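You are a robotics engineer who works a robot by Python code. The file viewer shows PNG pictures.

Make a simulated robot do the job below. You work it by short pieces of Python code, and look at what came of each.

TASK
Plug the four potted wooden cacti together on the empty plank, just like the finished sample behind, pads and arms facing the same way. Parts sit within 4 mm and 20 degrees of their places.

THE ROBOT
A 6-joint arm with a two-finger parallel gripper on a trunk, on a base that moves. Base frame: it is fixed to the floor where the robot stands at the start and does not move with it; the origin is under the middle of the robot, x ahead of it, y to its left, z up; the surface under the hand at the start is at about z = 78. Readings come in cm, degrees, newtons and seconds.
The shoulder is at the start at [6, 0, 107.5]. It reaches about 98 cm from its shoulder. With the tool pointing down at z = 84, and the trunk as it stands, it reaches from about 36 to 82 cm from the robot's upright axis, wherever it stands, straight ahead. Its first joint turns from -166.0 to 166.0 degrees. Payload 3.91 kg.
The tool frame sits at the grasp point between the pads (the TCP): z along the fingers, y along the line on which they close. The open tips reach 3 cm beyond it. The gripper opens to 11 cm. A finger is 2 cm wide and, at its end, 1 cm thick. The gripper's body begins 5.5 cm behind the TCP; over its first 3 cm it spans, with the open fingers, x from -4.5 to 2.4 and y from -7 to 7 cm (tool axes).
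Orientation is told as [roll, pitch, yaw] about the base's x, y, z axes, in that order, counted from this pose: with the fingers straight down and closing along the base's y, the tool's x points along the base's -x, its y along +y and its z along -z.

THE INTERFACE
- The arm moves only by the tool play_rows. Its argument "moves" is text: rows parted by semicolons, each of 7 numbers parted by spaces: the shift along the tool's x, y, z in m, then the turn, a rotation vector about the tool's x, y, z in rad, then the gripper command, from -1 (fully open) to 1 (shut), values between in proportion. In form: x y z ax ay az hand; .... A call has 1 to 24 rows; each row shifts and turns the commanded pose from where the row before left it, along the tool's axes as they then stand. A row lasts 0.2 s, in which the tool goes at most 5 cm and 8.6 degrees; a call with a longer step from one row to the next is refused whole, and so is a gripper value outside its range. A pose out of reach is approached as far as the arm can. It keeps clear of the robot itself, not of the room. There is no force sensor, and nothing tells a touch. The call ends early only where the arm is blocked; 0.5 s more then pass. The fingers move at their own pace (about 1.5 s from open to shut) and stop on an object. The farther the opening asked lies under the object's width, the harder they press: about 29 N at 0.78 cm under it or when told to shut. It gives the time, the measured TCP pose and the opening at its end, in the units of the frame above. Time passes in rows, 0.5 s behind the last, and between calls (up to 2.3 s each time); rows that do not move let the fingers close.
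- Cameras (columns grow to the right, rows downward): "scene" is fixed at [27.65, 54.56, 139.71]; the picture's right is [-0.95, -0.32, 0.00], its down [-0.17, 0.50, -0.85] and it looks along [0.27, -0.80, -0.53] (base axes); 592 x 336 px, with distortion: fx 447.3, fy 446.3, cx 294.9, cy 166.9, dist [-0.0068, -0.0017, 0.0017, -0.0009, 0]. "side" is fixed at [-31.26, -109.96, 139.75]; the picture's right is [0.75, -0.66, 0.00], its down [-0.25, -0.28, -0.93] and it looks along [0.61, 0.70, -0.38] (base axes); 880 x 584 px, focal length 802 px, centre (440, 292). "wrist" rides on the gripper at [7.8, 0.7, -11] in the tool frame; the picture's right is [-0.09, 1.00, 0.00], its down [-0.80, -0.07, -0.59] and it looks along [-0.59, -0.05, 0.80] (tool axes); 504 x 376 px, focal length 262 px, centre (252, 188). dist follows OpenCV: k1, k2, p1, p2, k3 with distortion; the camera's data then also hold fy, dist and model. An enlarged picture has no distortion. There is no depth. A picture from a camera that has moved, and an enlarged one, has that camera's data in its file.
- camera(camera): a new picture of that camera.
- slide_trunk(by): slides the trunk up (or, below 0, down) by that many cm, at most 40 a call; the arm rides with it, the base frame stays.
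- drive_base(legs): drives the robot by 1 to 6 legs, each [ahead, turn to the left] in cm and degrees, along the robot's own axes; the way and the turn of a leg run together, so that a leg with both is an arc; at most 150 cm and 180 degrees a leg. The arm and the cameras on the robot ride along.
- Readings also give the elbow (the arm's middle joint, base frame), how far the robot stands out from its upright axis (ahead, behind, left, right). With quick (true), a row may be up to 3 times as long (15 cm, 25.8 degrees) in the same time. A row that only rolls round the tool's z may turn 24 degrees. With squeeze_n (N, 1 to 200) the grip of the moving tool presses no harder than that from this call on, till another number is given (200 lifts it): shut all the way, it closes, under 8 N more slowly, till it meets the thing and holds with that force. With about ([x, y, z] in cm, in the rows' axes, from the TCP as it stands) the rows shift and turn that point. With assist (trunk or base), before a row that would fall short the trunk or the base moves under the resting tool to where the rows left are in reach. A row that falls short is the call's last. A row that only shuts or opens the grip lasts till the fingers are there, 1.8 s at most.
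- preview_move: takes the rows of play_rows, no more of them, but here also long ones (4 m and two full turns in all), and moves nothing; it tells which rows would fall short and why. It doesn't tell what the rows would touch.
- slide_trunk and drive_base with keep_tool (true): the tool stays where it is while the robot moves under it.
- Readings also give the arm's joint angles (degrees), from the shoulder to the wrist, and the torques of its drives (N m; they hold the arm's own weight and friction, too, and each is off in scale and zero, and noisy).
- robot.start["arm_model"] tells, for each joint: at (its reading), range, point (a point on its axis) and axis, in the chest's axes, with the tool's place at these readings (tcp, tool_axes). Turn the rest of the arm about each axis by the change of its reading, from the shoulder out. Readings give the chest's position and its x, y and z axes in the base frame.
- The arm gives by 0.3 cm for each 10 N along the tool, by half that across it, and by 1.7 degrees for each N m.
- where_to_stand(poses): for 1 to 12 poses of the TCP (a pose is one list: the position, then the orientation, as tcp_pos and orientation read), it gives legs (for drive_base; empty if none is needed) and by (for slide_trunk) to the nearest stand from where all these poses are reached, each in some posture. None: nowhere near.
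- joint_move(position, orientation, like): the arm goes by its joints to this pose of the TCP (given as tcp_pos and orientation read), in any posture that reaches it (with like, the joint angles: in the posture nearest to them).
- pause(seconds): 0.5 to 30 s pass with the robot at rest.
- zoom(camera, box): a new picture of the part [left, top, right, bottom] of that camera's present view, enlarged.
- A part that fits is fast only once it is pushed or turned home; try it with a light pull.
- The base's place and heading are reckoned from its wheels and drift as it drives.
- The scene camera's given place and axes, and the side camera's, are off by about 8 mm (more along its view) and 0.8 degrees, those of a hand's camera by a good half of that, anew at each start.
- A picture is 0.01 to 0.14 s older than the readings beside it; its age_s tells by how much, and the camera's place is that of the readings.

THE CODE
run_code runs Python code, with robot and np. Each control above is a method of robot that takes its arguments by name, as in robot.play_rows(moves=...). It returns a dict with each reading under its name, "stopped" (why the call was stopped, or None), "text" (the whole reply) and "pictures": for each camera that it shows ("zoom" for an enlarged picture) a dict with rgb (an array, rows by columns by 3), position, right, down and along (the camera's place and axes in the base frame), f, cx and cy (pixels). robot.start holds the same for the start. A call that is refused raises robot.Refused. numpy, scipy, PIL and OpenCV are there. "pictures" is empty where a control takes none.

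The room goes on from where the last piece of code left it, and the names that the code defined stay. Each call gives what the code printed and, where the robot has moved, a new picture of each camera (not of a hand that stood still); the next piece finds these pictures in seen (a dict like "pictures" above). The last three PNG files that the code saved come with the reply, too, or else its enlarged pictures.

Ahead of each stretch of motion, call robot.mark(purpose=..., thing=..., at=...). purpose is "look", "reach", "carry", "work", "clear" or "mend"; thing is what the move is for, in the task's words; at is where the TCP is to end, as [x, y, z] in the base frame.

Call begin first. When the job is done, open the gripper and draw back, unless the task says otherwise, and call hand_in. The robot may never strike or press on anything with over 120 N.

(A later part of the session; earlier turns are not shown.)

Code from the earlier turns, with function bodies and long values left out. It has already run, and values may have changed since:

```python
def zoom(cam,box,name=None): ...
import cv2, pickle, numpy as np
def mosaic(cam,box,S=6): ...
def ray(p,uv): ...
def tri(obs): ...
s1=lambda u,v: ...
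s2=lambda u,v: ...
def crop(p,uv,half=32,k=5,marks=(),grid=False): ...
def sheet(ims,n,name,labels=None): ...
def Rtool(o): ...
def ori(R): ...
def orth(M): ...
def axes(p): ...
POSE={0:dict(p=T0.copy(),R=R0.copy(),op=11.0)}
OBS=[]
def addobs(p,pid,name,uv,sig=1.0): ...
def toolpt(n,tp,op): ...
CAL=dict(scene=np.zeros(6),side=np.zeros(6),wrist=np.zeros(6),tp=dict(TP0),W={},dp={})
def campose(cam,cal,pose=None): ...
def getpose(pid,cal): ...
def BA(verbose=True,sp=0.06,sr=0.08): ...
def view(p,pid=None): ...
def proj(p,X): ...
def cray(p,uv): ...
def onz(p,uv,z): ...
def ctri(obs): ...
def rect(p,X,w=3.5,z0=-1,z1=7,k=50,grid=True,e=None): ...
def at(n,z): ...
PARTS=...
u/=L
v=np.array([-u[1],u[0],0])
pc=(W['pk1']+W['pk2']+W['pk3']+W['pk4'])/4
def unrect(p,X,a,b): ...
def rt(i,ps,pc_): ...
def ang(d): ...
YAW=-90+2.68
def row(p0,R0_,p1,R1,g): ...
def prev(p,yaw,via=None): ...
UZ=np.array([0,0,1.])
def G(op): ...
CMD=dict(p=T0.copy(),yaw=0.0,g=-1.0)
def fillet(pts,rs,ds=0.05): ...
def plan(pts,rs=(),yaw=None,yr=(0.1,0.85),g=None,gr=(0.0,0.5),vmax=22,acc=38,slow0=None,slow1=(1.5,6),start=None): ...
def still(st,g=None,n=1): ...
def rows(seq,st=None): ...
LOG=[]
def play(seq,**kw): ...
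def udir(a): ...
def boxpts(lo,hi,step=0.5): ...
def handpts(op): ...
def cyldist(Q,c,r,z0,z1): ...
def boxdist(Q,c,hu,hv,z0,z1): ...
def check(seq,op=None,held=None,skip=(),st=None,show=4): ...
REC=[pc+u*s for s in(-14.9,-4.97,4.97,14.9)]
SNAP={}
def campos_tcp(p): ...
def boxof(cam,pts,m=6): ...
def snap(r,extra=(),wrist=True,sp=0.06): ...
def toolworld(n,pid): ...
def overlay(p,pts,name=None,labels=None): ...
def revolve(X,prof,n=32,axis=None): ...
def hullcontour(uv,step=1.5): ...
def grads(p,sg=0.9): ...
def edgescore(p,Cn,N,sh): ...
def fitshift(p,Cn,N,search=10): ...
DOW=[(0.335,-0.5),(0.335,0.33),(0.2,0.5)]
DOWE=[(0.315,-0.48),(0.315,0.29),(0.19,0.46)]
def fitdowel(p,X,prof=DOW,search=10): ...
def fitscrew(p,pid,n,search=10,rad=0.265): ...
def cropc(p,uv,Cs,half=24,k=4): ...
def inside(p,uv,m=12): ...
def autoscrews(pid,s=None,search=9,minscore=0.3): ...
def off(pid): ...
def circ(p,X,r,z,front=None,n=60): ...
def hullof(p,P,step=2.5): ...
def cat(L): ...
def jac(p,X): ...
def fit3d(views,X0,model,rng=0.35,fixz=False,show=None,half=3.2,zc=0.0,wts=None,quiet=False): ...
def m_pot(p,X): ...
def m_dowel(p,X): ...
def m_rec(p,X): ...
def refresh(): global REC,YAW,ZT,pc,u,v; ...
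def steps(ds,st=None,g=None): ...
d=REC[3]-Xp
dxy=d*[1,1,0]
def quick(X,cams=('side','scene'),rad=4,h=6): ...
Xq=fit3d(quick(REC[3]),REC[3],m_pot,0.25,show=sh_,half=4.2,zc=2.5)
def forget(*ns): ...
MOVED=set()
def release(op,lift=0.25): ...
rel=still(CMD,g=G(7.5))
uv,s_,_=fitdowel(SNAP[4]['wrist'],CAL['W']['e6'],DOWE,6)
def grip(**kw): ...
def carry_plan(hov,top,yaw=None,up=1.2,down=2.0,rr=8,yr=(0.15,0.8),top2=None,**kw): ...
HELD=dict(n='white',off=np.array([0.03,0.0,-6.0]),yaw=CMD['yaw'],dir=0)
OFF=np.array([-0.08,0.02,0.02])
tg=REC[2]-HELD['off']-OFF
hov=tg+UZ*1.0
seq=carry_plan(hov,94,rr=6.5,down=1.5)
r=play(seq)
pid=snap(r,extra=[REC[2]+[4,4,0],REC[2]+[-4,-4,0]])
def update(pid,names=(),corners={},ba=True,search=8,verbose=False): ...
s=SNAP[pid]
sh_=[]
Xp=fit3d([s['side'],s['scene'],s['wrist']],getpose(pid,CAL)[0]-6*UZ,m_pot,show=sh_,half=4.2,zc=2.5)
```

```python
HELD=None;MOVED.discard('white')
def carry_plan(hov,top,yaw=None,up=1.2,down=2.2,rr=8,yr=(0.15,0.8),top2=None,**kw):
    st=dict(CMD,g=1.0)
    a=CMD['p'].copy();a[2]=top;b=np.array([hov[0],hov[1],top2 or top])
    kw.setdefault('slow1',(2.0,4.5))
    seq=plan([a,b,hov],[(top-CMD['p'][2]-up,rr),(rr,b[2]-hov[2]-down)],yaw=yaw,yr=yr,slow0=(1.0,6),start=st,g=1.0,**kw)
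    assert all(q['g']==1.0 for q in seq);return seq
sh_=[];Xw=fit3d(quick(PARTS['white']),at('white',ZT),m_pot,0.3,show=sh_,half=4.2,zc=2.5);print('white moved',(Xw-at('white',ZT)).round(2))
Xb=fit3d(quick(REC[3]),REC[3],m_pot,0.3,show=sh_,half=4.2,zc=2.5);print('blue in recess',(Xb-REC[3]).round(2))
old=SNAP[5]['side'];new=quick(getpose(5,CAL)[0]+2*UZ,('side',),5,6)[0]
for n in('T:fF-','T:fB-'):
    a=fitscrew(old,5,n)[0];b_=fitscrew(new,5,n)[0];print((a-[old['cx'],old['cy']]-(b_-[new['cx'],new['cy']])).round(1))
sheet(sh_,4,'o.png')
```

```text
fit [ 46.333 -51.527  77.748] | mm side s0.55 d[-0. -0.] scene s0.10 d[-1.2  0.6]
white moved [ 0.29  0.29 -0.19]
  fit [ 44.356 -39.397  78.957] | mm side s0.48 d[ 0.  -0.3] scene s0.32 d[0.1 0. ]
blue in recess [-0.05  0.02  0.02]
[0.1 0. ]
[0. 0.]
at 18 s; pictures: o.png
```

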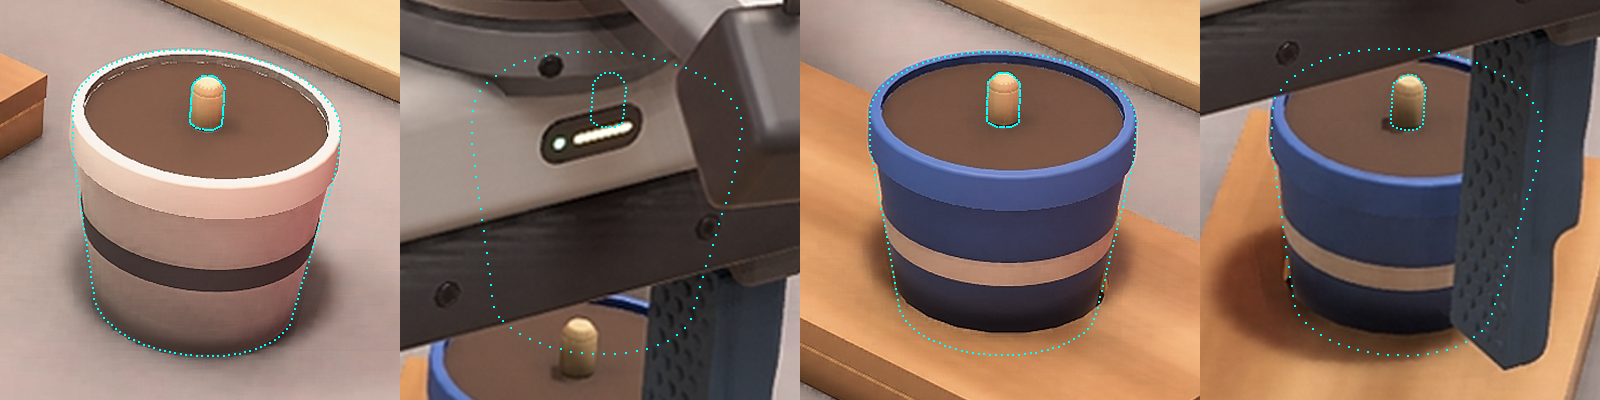

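```python
Xw=fit3d(quick(PARTS['white'],('side',)),at('white',ZT),m_pot,0.3,fixz=True);print((Xw-at('white',ZT)).round(2));MOVED.add('white')
def reach_plan(tg,top,op,yaw=None,up=1.5,down=2.5,rr=8,yr=(0.15,0.8),top2=None,gr=(0.3,0.6),start=None,**kw):
    st=start or CMD
    a=st['p'].copy();a[2]=top;b=np.array([tg[0],tg[1],top2 or top])
    kw.setdefault('slow1',(2.0,5.5))
    return plan([a,b,tg],[(top-st['p'][2]-up,rr),(rr,b[2]-tg[2]-down)],yaw=yaw,yr=yr,g=G(op),gr=gr,start=st,**kw)
tg=Xw+UZ*6.0-np.array([-0.08,0.0,0.02])
seq=reach_plan(tg,91.5,7.5,up=1.0,rr=6)
check(seq)
robot.mark(purpose='mend',thing='white pot',at=tg.round(2).tolist())
r=play(seq+still(seq[-1],g=1.0))
assert 5.2<r['opening']<5.6
HELD=dict(n='white',off=np.array([0.0,0.0,-6.0]),yaw=CMD['yaw'],dir=0)
OFF=np.array([-0.02,0.1,0.06])
tg=REC[2]-HELD['off']-OFF;hov=tg+UZ*1.0
seq=carry_plan(hov,94,rr=6.5)
check(seq,op=5.5,held=HELD)
robot.mark(purpose='carry',thing='white pot',at=tg.round(2).tolist())
r=play(seq)
pid=snap(r,extra=[REC[2]+[4,4,0],REC[2]+[-4,-4,0]])
update(pid,['e3'])
s=SNAP[pid];sh_=[]
Xp=fit3d([s['side'],s['scene'],s['wrist']],getpose(pid,CAL)[0]-6*UZ,m_pot,show=sh_,half=4.2,zc=2.5);print('pot - recess',(Xp-REC[2]).round(2),'in hand',(Xp-getpose(pid,CAL)[0]).round(2))
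sheet(sh_,3,'o.png')
```

```text
fit [ 46.033 -51.753  77.938] | mm side s0.55 d[-0.  0.]
[-0.01  0.06  0.  ]
12 rows; clear: [('hand-white', 0.86, 11), ('hand-plank', 2.84, 11), ('hand-blue', 3.81, 1), ('hand-lime2', 8.01, 11)]
t 21.4 rows 13 cmd [ 46.11 -51.75  83.92] -45.0 | read [46.24, -51.7, 84.01] [0.0, 0.2, -45.0] diff [0.13 0.05 0.09] op 5.38 stopped None
14 rows; clear: [('part-plank', 0.26, 13), ('hand-plank', 3.26, 13), ('part-blue', 3.59, 7), ('hand-blue', 4.13, 12)]
t 24.7 rows 14 cmd [ 43.98 -29.55  85.88] -45.0 | read [43.92, -29.68, 85.74] [0.0, 0.1, -45.0] diff [-0.06 -0.13 -0.14] op 5.38 stopped None
pose 6 by camera [ 43.83 -29.54  85.95] [  0.18   0.14 -45.1 ] diff to cmd [-0.15  0.01  0.07]
['sifF- 0.62', 'sifB- 0.62', 'scs+2 0.40', 'scs+1 0.36', 'scs-1 0.33', 'scs-2 0.19', 'scfF+ 0.18', 'scfB+ 0.50', 'e3 0.52']
off [-0.06 -0.07 -0.06] [ 0.1   0.17 -0.1 ]
  fit [ 43.939 -29.649  79.916] | mm side s0.31 d[ 0.2 -0.1] scene s0.53 d[-0.1 -0.2] wrist s0.57 d[ 0.  -0.1]
pot - recess [-0.01 -0.2   0.97] in hand [ 0.03 -0.03 -5.9 ]
at 25 s; pictures: scene, wrist, side, d.png, o.png
```

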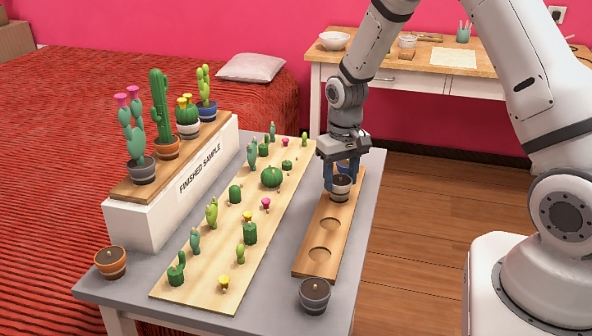

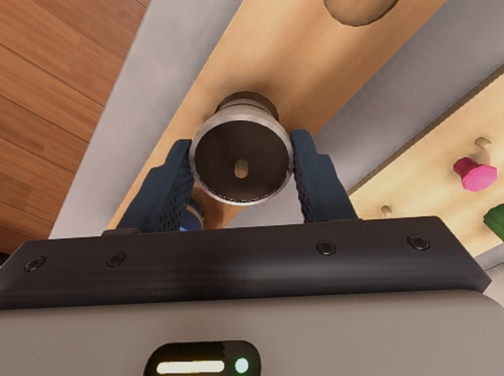

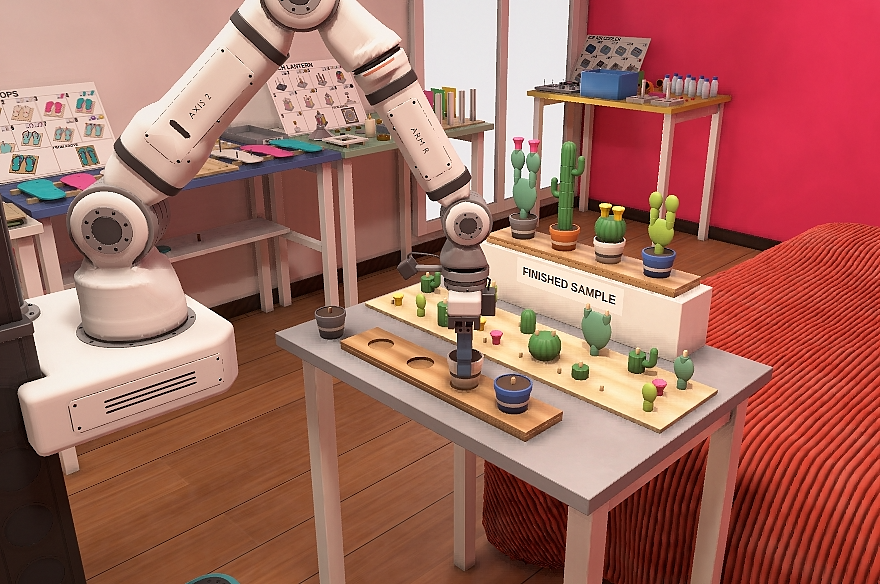

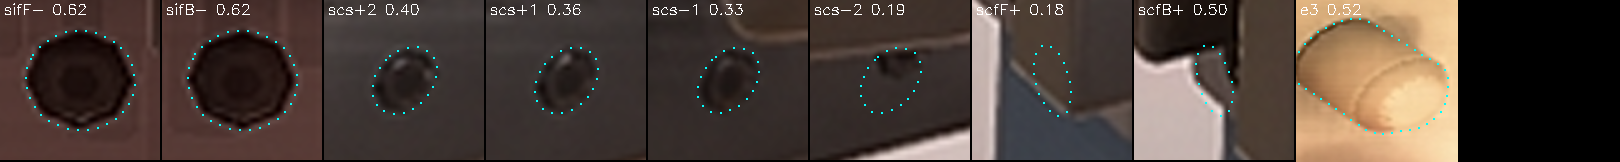

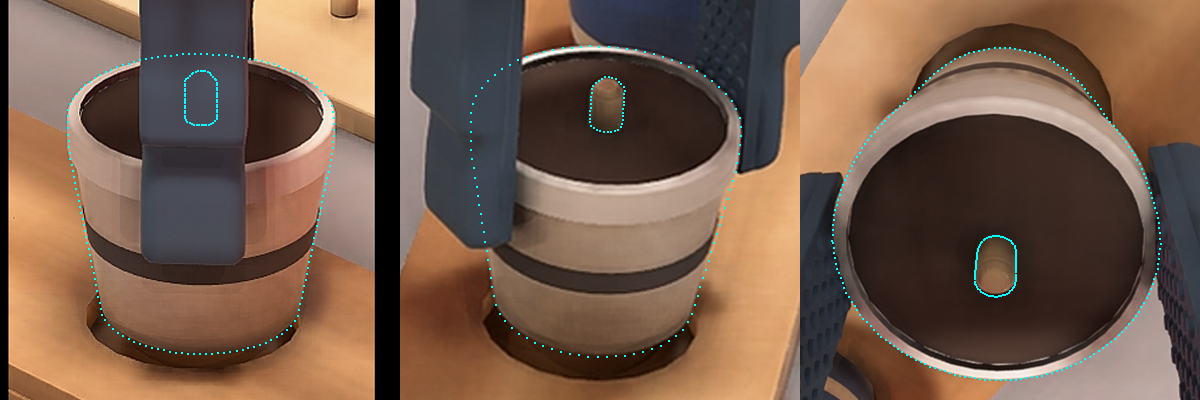

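```python
d=REC[2]-Xp;dxy=d*[1,1,0]
r=play(steps([dxy*0.8-0.1*UZ,dxy-0.3*UZ]))
X2=fit3d(quick(REC[2]),Xp+dxy-0.3*UZ,m_pot,0.2);print('now',(X2-REC[2]).round(2))
d=REC[2]-X2;dxy=d*[1,1,0]*0.6
assert np.linalg.norm(d[:2])<0.2
r=play(steps([dxy-0.3*UZ,dxy+(d[2]-0.0)*UZ,dxy+(d[2]-0.2)*UZ]))
sh_=[];Xq=fit3d(quick(REC[2]),REC[2],m_pot,0.25,show=sh_,half=4.2,zc=2.5);print((Xq-REC[2]).round(2));sheet(sh_,3,'o.png')
```

```text
t 25.4 rows 2 cmd [ 43.99 -29.35  85.58] -45.0 | read [43.96, -29.43, 85.55] [0.0, 0.2, -45.0] diff [-0.03 -0.08 -0.03] op 5.38 stopped None
  fit [ 43.964 -29.345  79.714] | mm side s0.33 d[0. 0.] scene s0.50 d[0. 0.]
now [0.02 0.1  0.77]
t 26.2 rows 3 cmd [ 43.98 -29.41  84.61] -45.0 | read [43.99, -29.36, 84.85] [0.1, 0.1, -45.0] diff [0.01 0.05 0.24] op 5.38 stopped None
  fit [ 43.983 -29.34   78.994] | mm side s0.28 d[0.  0.1] scene s0.47 d[-0.  -0.2]
[0.04 0.11 0.05]
at 26 s; pictures: scene, wrist, side, o.png
```

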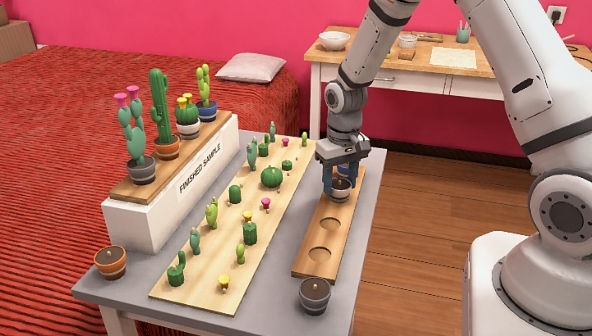

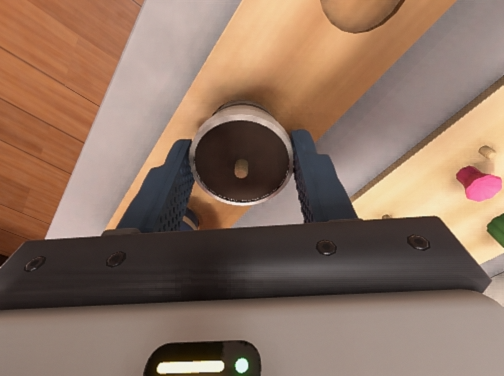

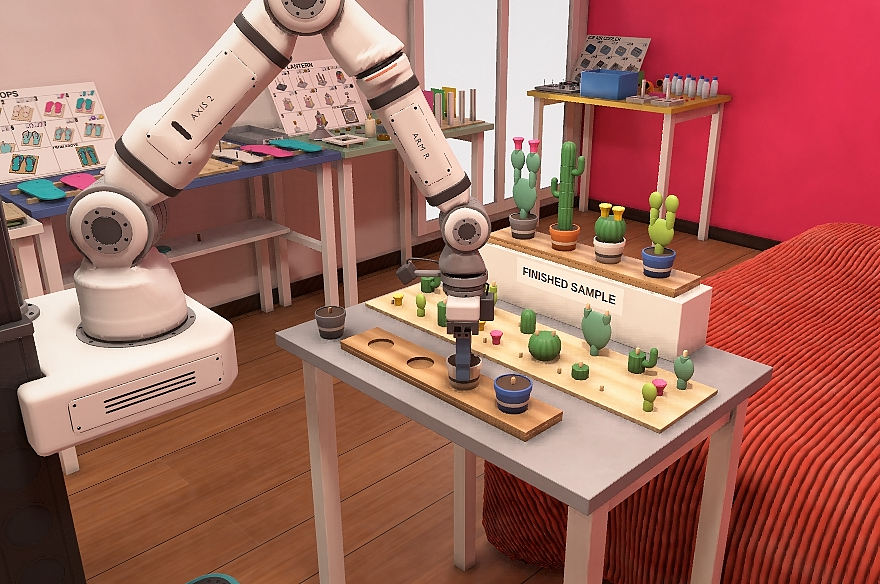

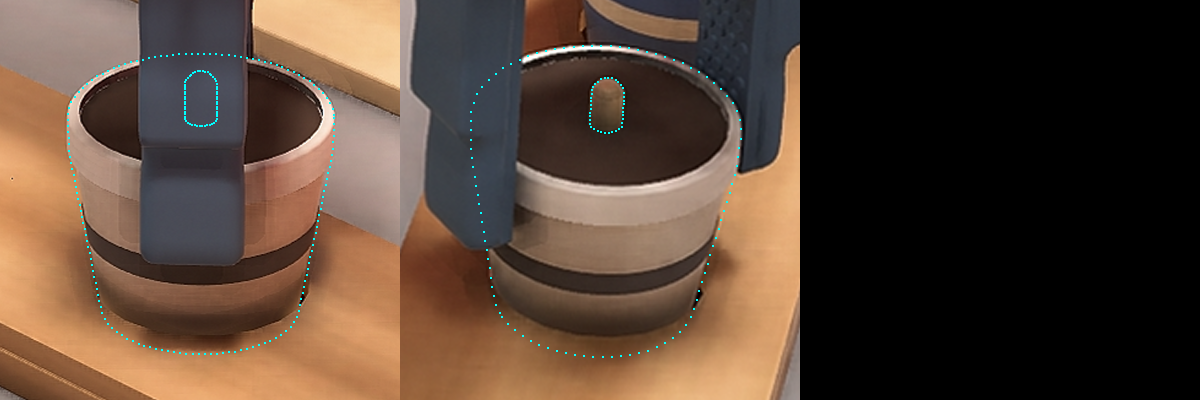

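```python
PARTS['white']=Xq*[1,1,0]+REC[2][2]*UZ;HELD=None
for n in['grey','orange']:PARTS[n]=at(n,ZT)
OFF=np.array([0.0,0.03,0.04])
tg=PARTS['orange']+UZ*6.0-OFF
rel=still(CMD,g=G(7.5));st=rel[-1]
seq=plan([[st['p'][0],st['p'][1],93.5],[67,7.2,94],[tg[0],tg[1],92.5],tg],[(5.5,10),(14,6),(6,5.2)],yaw=YAW,yr=(0.15,0.6),start=st,slow1=(2.0,5.5))
check(seq,st=st,show=6)
txt=robot.preview_move(moves=rows(rel+seq))['text'];print(txt);assert 'every row' in txt
robot.mark(purpose='clear',thing='white pot',at=(CMD['p']+UZ*3).round(2).tolist())
play(rel)
robot.mark(purpose='reach',thing='orange pot',at=tg.round(2).tolist())
r=play(seq)
pid=snap(r);update(pid,['orange'])
s=SNAP[pid];print('pot - hand',(at('orange',ZT)+6*UZ-getpose(pid,CAL)[0]).round(2))
```

```text
20 rows; clear: [('hand-white', 0.9, 1), ('hand-orange', 0.95, 19), ('hand-pedestal', 1.9, 19), ('hand-plank', 2.27, 0), ('hand-blue', 3.76, 0), ('hand-splank', 3.81, 19)]
every row is in reach
t 27.4 rows 1 cmd [ 43.98 -29.41  84.61] -45.0 | read [43.88, -29.39, 84.51] [0.1, 0.1, -45.0] diff [-0.1   0.02 -0.1 ] op 7.5 stopped None
t 31.8 rows 20 cmd [79.4   6.44 83.91] -87.4 | read [79.62, 6.46, 83.85] [0.3, -0.3, -87.5] diff [ 0.22  0.02 -0.06] op 7.5 stopped None
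pose 7 by camera [79.36  6.54 83.89] [  0.21  -0.18 -87.46] diff to cmd [-0.04  0.1  -0.02]
['sifF- 0.77', 'sifB- 0.77', 'scs+2 0.45', 'scs+1 0.41', 'scs-1 0.42', 'scs-2 0.41', 'scfF- 0.74', 'scfB- 0.74', 'orange 0.55']
off [ 0.07 -0.06 -0.1 ] [ 0.2  -0.17 -0.03]
pot - hand [-0.07  0.09  0.14]
at 32 s; pictures: scene, wrist, side, d.png
```

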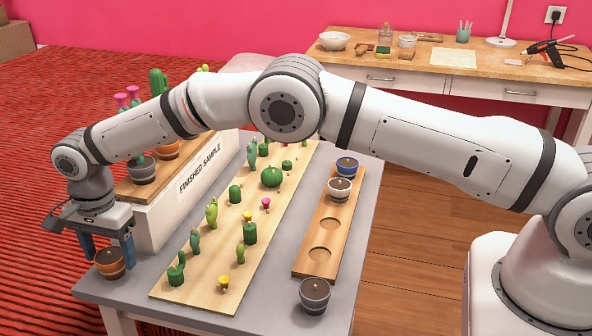

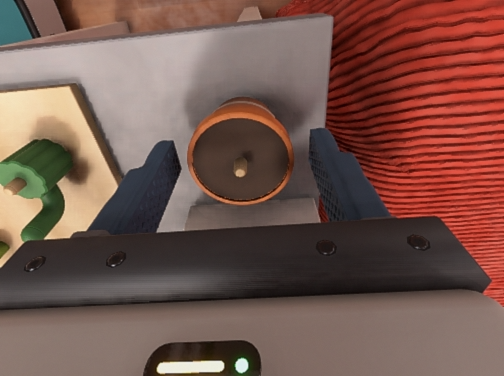

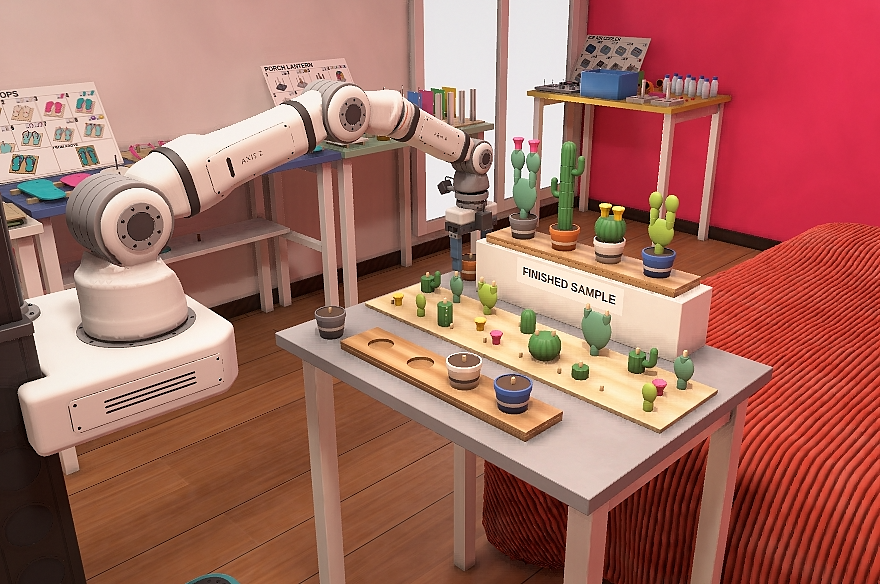

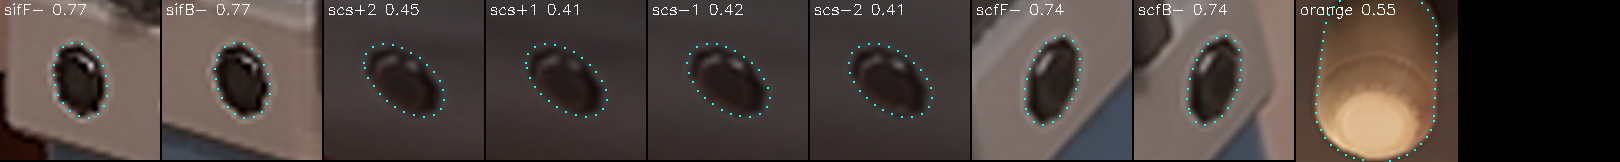

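```python
p=SNAP[7]['wrist'];uv,s_,_=fitdowel(p,CAL['W']['armA'],DOW,8);print(s_,uv-proj(p,CAL['W']['armA']))
if s_>0.45: addobs(p,7,'armA',uv,1.0)
ho=at('orange',ZT)-getpose(7,CAL)[0];ho-=v*(ho@v)
r=grip();MOVED.add('orange');assert 5.2<r['opening']<5.6
HELD=dict(n='orange',off=ho,yaw=CMD['yaw'],dir=0)
OFF=np.array([-0.02,0.02,0.03])
tg=REC[1]-HELD['off']-OFF;hov=tg+UZ*0.9
st=dict(CMD)
seq=plan([[st['p'][0],st['p'][1],93.5],[69,6,95],[hov[0],hov[1],94],hov+0.15*UZ],[(7.5,6),(5,12),(9,5.5)],slow0=(1,6),slow1=(2,4.5));seq+=steps([-0.15*UZ],seq[-1])
check(seq,op=5.5,held=HELD,show=6)
robot.mark(purpose='carry',thing='orange pot',at=tg.round(2).tolist())
r=play(seq)
pid=snap(r,extra=[REC[1]+[4,4,0],REC[1]+[-4,-4,0]])
update(pid,['e2','e3'])
s=SNAP[pid];sh_=[]
Xp=fit3d([s['side'],s['scene'],s['wrist']],getpose(pid,CAL)[0]+ho,m_pot,show=sh_,half=4.2,zc=2.5);print('pot - recess',(Xp-REC[1]).round(2),'in hand',(Xp-getpose(pid,CAL)[0]).round(2),ho.round(2))
sheet(sh_,3,'o.png')
```

```text
0.4510702837619093 [ 0.5 -0.8]
t 33.2 rows 1 cmd [79.4   6.44 83.91] -87.4 | read [79.52, 6.4, 83.84] [0.2, -0.3, -87.5] diff [ 0.12 -0.04 -0.07] op 5.43 stopped None
20 rows; clear: [('part-plank', 0.19, 19), ('hand-pedestal', 1.98, 0), ('hand-plank', 3.05, 19), ('part-pedestal', 3.64, 0), ('hand-splank', 3.85, 1), ('part-teal1', 4.05, 7)]
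t 37.7 rows 20 cmd [ 43.53 -19.56  85.67] -87.4 | read [43.67, -19.42, 85.7] [0.2, -0.3, -87.5] diff [0.14 0.14 0.03] op 5.4 stopped None
pose 8 by camera [ 43.32 -19.27  85.93] [  0.17  -0.13 -87.46] diff to cmd [-0.21  0.29  0.25]
['sifF- 0.51', 'sifB- 0.19', 'scs+2 0.40', 'scs+1 0.46', 'scs-1 0.38', 'scs-2 0.40', 'e3 0.54']
off [-0.08  0.16  0.11] [ 0.11 -0.15 -0.09]
  fit [ 43.446 -19.331  79.963] | mm side s0.39 d[0.1 0.1] scene s0.50 d[ 0.1 -0.1] wrist s0.49 d[-0.1 -0.2]
pot - recess [-0.06  0.11  1.02] in hand [-0.    0.07 -5.82] [-0.    0.09 -5.86]
at 38 s; pictures: scene, wrist, side, d.png, o.png
```

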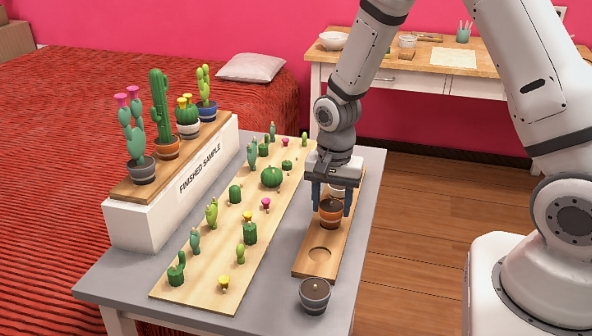

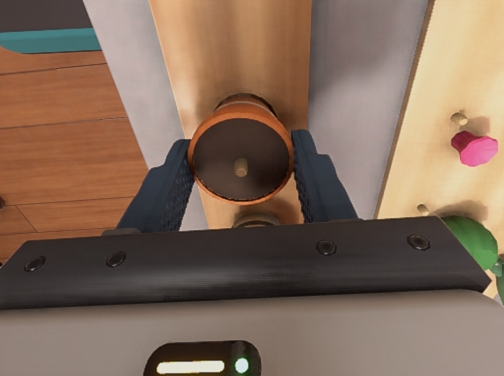

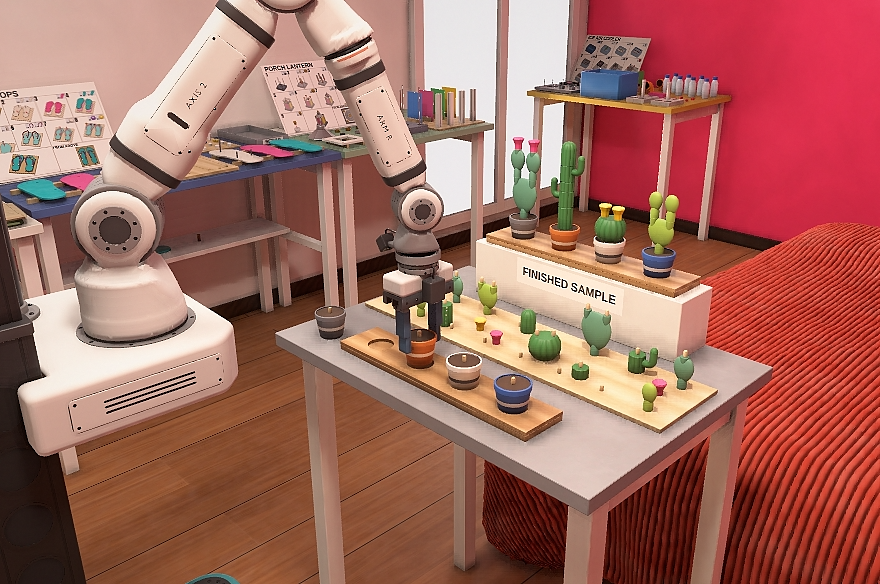

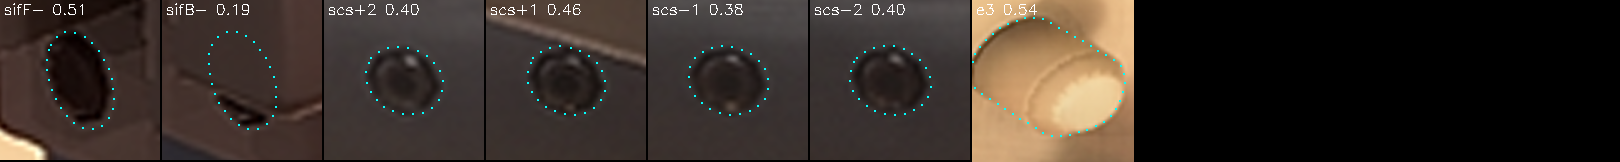

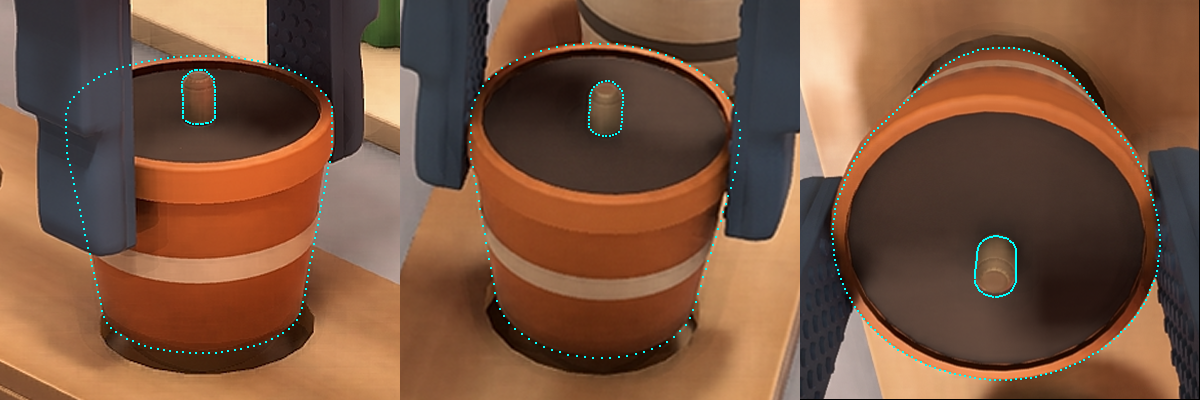

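```python
d=REC[1]-Xp;dxy=d*[1,1,0]*0.6
r=play(steps([dxy*0.8-0.15*UZ,dxy-0.45*UZ]))
X2=fit3d(quick(REC[1]),Xp+dxy-0.45*UZ,m_pot,0.2);print('now',(X2-REC[1]).round(2),'moved',(X2-Xp).round(2),'asked',dxy.round(2))
d=REC[1]-X2;dxy=d*[1,1,0]*0.6
assert np.linalg.norm(d[:2])<0.2
r=play(steps([dxy-0.35*UZ,dxy+(d[2]-0.15)*UZ]))
sh_=[];Xq=fit3d(quick(REC[1]),REC[1],m_pot,0.25,show=sh_,half=4.2,zc=2.5);print((Xq-REC[1]).round(2));sheet(sh_,3,'o.png')
```

```text
t 38.4 rows 2 cmd [ 43.56 -19.63  85.22] -87.4 | read [43.62, -19.54, 85.31] [0.2, -0.3, -87.5] diff [0.06 0.09 0.09] op 5.4 stopped None
  fit [ 43.53  -19.526  79.513] | mm side s0.41 d[-0.1  0. ] scene s0.49 d[-0.3 -0.1]
now [ 0.02 -0.08  0.57] moved [ 0.08 -0.2  -0.45] asked [ 0.04 -0.07 -0.  ]
t 39.1 rows 2 cmd [ 43.55 -19.58  84.5 ] -87.4 | read [43.55, -19.45, 84.78] [0.3, -0.3, -87.5] diff [-0.    0.13  0.28] op 5.4 stopped None
  fit [ 43.475 -19.338  78.979] | mm side s0.34 d[-0.1  0. ] scene s0.45 d[-0.  -0.1]
[-0.04  0.11  0.04]
at 39 s; pictures: scene, wrist, side, o.png
```

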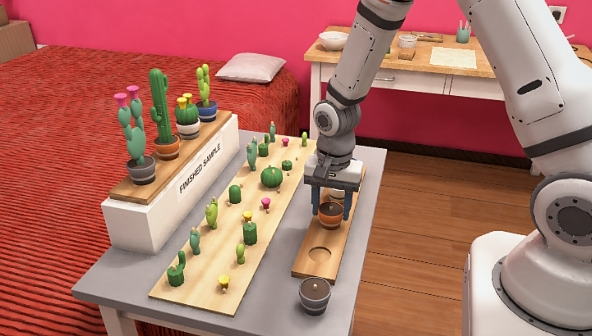

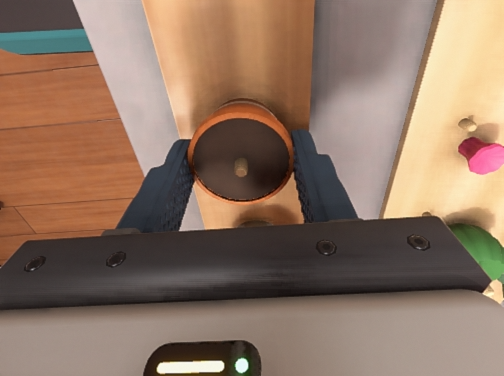

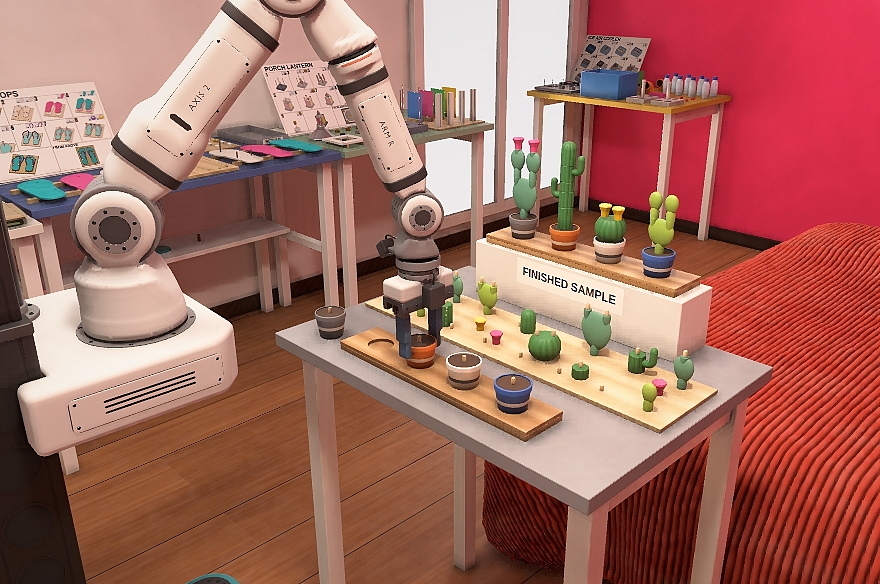

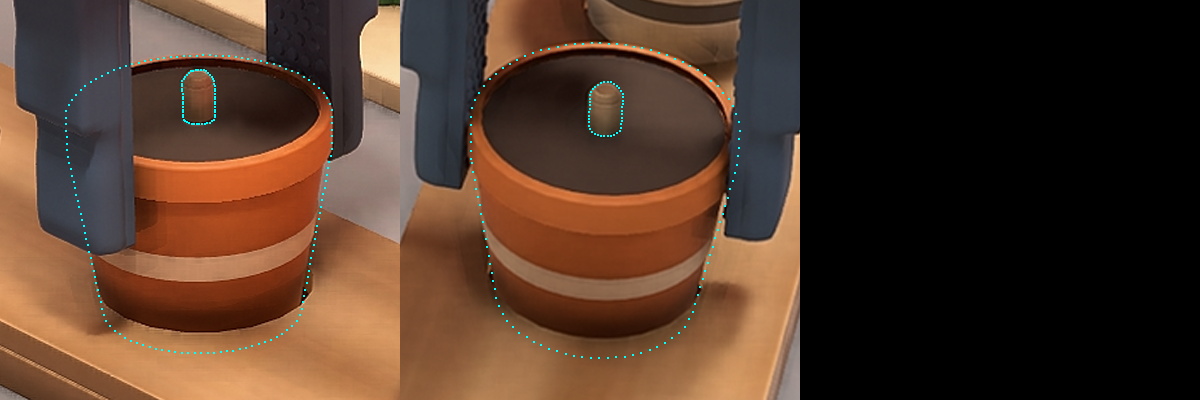

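```python
for c_,r_ in LOG:
    print(r_['time_s'],c_['p'].round(2),(np.array(r_['tcp_pos'])-c_['p']).round(2),r_['orientation'],r_['chest position'],r_['chest axes'][2],r_['robot x, y, heading'],r_['joint angles'],r_['joint torques'])
for k in POSE:
    if k: print(k,off(k)[0].round(2),off(k)[1].round(2),(POSE[k]['read']-getpose(k,CAL)[0]).round(2),(POSE[k]['pw']-getpose(k,CAL)[0]).round(2))
```

```text
2.8 [48.42  3.59 87.5 ] [0.21 0.23 0.02] [0.2, 0.1, 2.5] [0.06, 0.14, 107.44] [0.0002, 0.0001, 1.0] [-0.03, -0.07, 0.0] [-4.9, 30.8, 0.0, 124.3, 0.4, 24.9, 2.1] [0.45, -16.61, 0.08, -3.48, 0.0, -0.1, -0.01]
5.1 [48.29  3.71 83.89] [ 0.11  0.06 -0.04] [0.2, 0.2, 2.5] [0.05, 0.13, 107.43] [0.0001, 0.0, 1.0] [-0.03, -0.07, 0.0] [-5.1, 35.5, 0.0, 124.3, 0.6, 20.2, 2.0] [0.23, -16.64, -0.08, -3.33, -0.08, -0.02, 0.06]
8.8 [ 44.37 -39.37  85.92] [-0.    0.05  0.05] [0.0, 0.0, 2.5] [0.05, 0.14, 107.44] [0.0001, 0.0001, 1.0] [-0.03, -0.07, 0.0] [45.7, 43.2, 0.0, 100.6, 0.0, 36.2, -48.3] [0.45, -21.61, -0.13, -5.12, -0.11, -0.07, 0.07]
9.8 [ 44.37 -39.44  84.64] [-0.04  0.07  0.21] [0.1, 0.0, 2.5] [0.02, 0.15, 107.45] [-0.0002, 0.0002, 1.0] [-0.03, -0.07, 0.0] [45.8, 44.3, 0.0, 100.5, 0.1, 35.3, -48.5] [0.69, -18.96, -0.05, -4.13, 0.0, -0.15, 0.02]
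10.6 [ 44.37 -39.44  84.64] [ 0.07  0.01 -0.06] [0.1, 0.0, 2.5] [0.05, 0.12, 107.43] [0.0001, -0.0001, 1.0] [-0.03, -0.07, 0.0] [45.8, 44.6, 0.0, 100.5, 0.1, 35.0, -48.5] [0.1, -21.45, -0.33, -5.18, -0.13, -0.09, 0.04]
13.4 [ 46.07 -51.84  83.94] [ 0.04  0.05 -0.09] [0.1, 0.1, -45.0] [0.06, 0.12, 107.43] [0.0002, 0.0, 1.0] [-0.03, -0.07, 0.0] [52.3, 56.7, 0.0, 75.3, 0.1, 48.0, -7.4] [0.42, -25.49, -0.12, -6.24, -0.11, -0.08, 0.08]
14.6 [ 46.07 -51.84  83.94] [ 0.03  0.03 -0.06] [0.0, 0.2, -45.0] [0.05, 0.13, 107.44] [0.0001, 0.0, 1.0] [-0.03, -0.07, 0.0] [52.3, 56.7, 0.0, 75.2, 0.0, 48.1, -7.3] [0.31, -24.82, -0.04, -6.6, 0.0, -0.1, -0.01]
17.6 [ 44.01 -29.48  85.94] [0.13 0.24 0.03] [0.0, 0.2, -45.0] [0.07, 0.12, 107.44] [0.0003, -0.0001, 1.0] [-0.03, -0.07, 0.0] [37.6, 36.9, 0.0, 114.5, 0.1, 28.7, 7.3] [0.91, -18.23, 0.19, -5.17, 0.01, -0.05, 0.0]
21.4 [ 46.11 -51.75  83.92] [0.13 0.05 0.09] [0.0, 0.2, -45.0] [0.05, 0.13, 107.43] [0.0001, 0.0, 1.0] [-0.03, -0.07, 0.0] [52.2, 56.6, 0.0, 75.4, 0.0, 48.1, -7.2] [0.41, -25.11, 0.05, -7.04, -0.11, -0.1, 0.03]
24.7 [ 43.98 -29.55  85.88] [-0.06 -0.13 -0.14] [0.0, 0.1, -45.0] [0.05, 0.12, 107.44] [0.0001, -0.0001, 1.0] [-0.03, -0.07, 0.0] [38.0, 37.2, 0.0, 114.3, 0.0, 28.5, 7.0] [0.91, -18.91, -0.32, -4.21, 0.01, -0.04, -0.01]
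25.4 [ 43.99 -29.35  85.58] [-0.03 -0.08 -0.03] [0.0, 0.2, -45.0] [0.05, 0.13, 107.43] [0.0001, 0.0, 1.0] [-0.03, -0.07, 0.0] [37.7, 37.4, 0.0, 114.6, 0.0, 28.1, 7.4] [0.24, -18.62, 0.15, -4.58, -0.13, -0.08, 0.1]
26.2 [ 43.98 -29.41  84.61] [0.01 0.05 0.24] [0.1, 0.1, -45.0] [0.03, 0.15, 107.45] [-0.0001, 0.0003, 1.0] [-0.03, -0.07, 0.0] [37.7, 38.3, 0.0, 114.4, 0.2, 27.3, 7.0] [1.62, -15.74, -0.19, -3.14, -0.31, -0.03, 0.02]
27.4 [ 43.98 -29.41  84.61] [-0.1   0.02 -0.1 ] [0.1, 0.1, -45.0] [0.06, 0.12, 107.43] [0.0002, -0.0001, 1.0] [-0.03, -0.07, 0.0] [37.8, 38.6, 0.0, 114.6, 0.3, 26.8, 6.9] [0.34, -18.76, -0.17, -4.64, -0.15, -0.04, 0.05]
31.8 [79.4   6.44 83.91] [ 0.22  0.02 -0.06] [0.3, -0.3, -87.5] [0.07, 0.13, 107.44] [0.0003, 0.0, 1.0] [-0.03, -0.07, 0.0] [-5.0, 70.2, 0.0, 46.4, -0.2, 63.3, 92.4] [0.33, -27.5, -0.31, -7.61, -0.05, -0.01, 0.04]
33.2 [79.4   6.44 83.91] [ 0.12 -0.04 -0.07] [0.2, -0.3, -87.5] [0.07, 0.13, 107.43] [0.0003, 0.0, 1.0] [-0.03, -0.07, 0.0] [-5.0, 70.2, 0.0, 46.4, -0.2, 63.3, 92.5] [0.58, -28.4, -0.04, -7.9, -0.01, 0.09, 0.02]
37.7 [ 43.53 -19.56  85.67] [0.14 0.14 0.03] [0.2, -0.3, -87.5] [0.06, 0.12, 107.43] [0.0002, -0.0001, 1.0] [-0.03, -0.07, 0.0] [27.4, 32.7, 0.0, 125.2, -0.3, 21.9, 60.2] [0.38, -16.18, -0.06, -3.95, -0.08, -0.15, 0.09]
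38.4 [ 43.56 -19.63  85.22] [0.06 0.09 0.09] [0.2, -0.3, -87.5] [0.07, 0.12, 107.43] [0.0003, -0.0001, 1.0] [-0.03, -0.07, 0.0] [27.5, 33.5, 0.0, 125.0, -0.3, 21.4, 60.1] [0.24, -16.93, -0.03, -3.23, -0.08, -0.12, 0.08]
39.1 [ 43.55 -19.58  84.5 ] [-0.    0.13  0.28] [0.3, -0.3, -87.5] [0.0, 0.15, 107.45] [-0.0004, 0.0002, 1.0] [-0.03, -0.07, 0.0] [27.4, 34.1, 0.0, 125.0, -0.1, 20.6, 60.1] [0.06, -14.42, -0.28, -2.55, -0.23, 0.07, 0.06]
1 [0.14 0.14 0.06] [ 0.22  0.08 -0.21] [ 0.08  0.08 -0.04] [-0.05 -0.02  0.11]
2 [0.09 0.21 0.07] [ 0.26  0.02 -0.21] [ 0.02 -0.14 -0.11] [-0.1  -0.18  0.03]
3 [0.   0.03 0.02] [ 0.01 -0.05 -0.14] [-0.    0.01  0.03] [-0.13 -0.07  0.11]
4 [-0.08  0.   -0.  ] [ 0.09  0.05 -0.06] [ 0.12  0.05 -0.09] [ 0.03 -0.01 -0.02]
5 [0.   0.26 0.17] [ 0.09  0.1  -0.09] [ 0.13 -0.02 -0.14] [-0.13  0.02 -0.09]
6 [-0.05 -0.05 -0.05] [ 0.12  0.17 -0.09] [-0.01 -0.08 -0.09] [-0.1   0.06  0.12]
7 [ 0.08 -0.05 -0.1 ] [ 0.18 -0.17 -0.02] [0.14 0.07 0.04] [-0.11  0.15  0.08]
8 [-0.08  0.16  0.11] [ 0.11 -0.15 -0.09] [ 0.22 -0.02 -0.09] [-0.13  0.12  0.14]
at 39 s; pictures: none, as the robot has not moved
```

```python
PARTS['orange']=Xq*[1,1,0]+REC[1][2]*UZ;HELD=None
PARTS['grey']=at('grey',ZT)
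OFF=np.array([0.0,0.06,0.04])
tg=PARTS['grey']+UZ*6.0-OFF
rel=still(CMD,g=G(7.5));st=rel[-1]
seq=reach_plan(tg,90.5,7.5,up=1.5,rr=7,down=2.0,start=st)
check(seq,st=st,show=4)
robot.mark(purpose='clear',thing='orange pot',at=(CMD['p']+UZ*3).round(2).tolist())
play(rel)
robot.mark(purpose='reach',thing='grey pot',at=tg.round(2).tolist())
r=play(seq)
pid=snap(r);update(pid,['grey','e1'])
ho=at('grey',ZT)-getpose(pid,CAL)[0];print('pot - hand',(ho+6*UZ).round(2));assert np.linalg.norm(ho[:2])<0.3
ho-=v*(ho@v)
r=grip();MOVED.add('grey');assert 5.2<r['opening']<5.6
HELD=dict(n='grey',off=ho,yaw=CMD['yaw'],dir=0)
tg=REC[0]-HELD['off']-OFF;hov=tg+UZ*0.9
seq=carry_plan(hov,89.5,up=1.5,rr=5,down=1.5)
check(seq,op=5.5,held=HELD)
robot.mark(purpose='carry',thing='grey pot',at=tg.round(2).tolist())
r=play(seq)
pid=snap(r,extra=[REC[0]+[4,4,0],REC[0]+[-4,-4,0]])
update(pid,['e2','e3'])
s=SNAP[pid];sh_=[]
Xp=fit3d([s['side'],s['scene'],s['wrist']],getpose(pid,CAL)[0]+ho,m_pot,show=sh_,half=4.2,zc=2.5);print('pot - recess',(Xp-REC[0]).round(2),'in hand',(Xp-getpose(pid,CAL)[0]).round(2),ho.round(2))
sheet(sh_,3,'o.png')
```

```text
12 rows; clear: [('hand-orange', 0.89, 0), ('hand-grey', 0.95, 11), ('hand-plank', 2.12, 0), ('hand-white', 6.7, 0)]
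t 39.9 rows 1 cmd [ 43.55 -19.58  84.5 ] -87.4 | read [43.51, -19.45, 84.57] [0.2, -0.2, -87.5] diff [-0.04  0.13  0.07] op 7.49 stopped None
t 42.7 rows 12 cmd [40.77  2.23 83.9 ] -87.4 | read [40.94, 2.4, 83.86] [-0.1, -0.1, -87.4] diff [ 0.17  0.17 -0.04] op 7.49 stopped None
pose 9 by camera [40.68  2.42 84.1 ] [-4.000e-02  1.100e-01 -8.742e+01] diff to cmd [-0.09  0.19  0.19]
['sifF- 0.67', 'sifB- 0.66', 'scs+2 0.35', 'scs+1 0.03', 'scs-1 0.37', 'scs-2 0.38', 'grey 0.52']
off [0.11 0.19 0.06] [-0.02  0.09 -0.03]
pot - hand [-0.11 -0.13 -0.01]
t 44.0 rows 1 cmd [40.77  2.23 83.9 ] -87.4 | read [40.97, 2.41, 83.86] [-0.1, 0.0, -87.4] diff [ 0.2   0.18 -0.04] op 5.39 stopped None
10 rows; clear: [('part-plank', 0.19, 9), ('hand-plank', 3.2, 9), ('part-orange', 4.21, 7), ('hand-orange', 6.54, 8)]
t 46.4 rows 10 cmd [43.04 -9.42 85.82] -87.4 | read [43.11, -9.46, 85.61] [-0.1, -0.1, -87.4] diff [ 0.07 -0.04 -0.21] op 5.39 stopped None
pose 10 by camera [43.09 -9.29 85.83] [ 3.000e-02  6.000e-02 -8.747e+01] diff to cmd [0.05 0.13 0.01]
['sifF- 0.58', 'sifB- 0.20', 'scs+2 0.38', 'scs+1 0.18', 'scs-1 0.40', 'scs-2 0.37', 'e2 0.47', 'e3 0.06']
off [ 0.03  0.03 -0.06] [ 0.03  0.09 -0.04]
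  fit [43.059 -9.541 79.849] | mm side s0.39 d[0.1 0. ] scene s0.47 d[ 0.1 -0.1] wrist s0.48 d[ 0.1 -0.1]
pot - recess [ 0.01 -0.06  0.91] in hand [-0.01 -0.15 -5.91] [ 0.01 -0.13 -6.01]
at 46 s; pictures: scene, wrist, side, d.png, o.png
```

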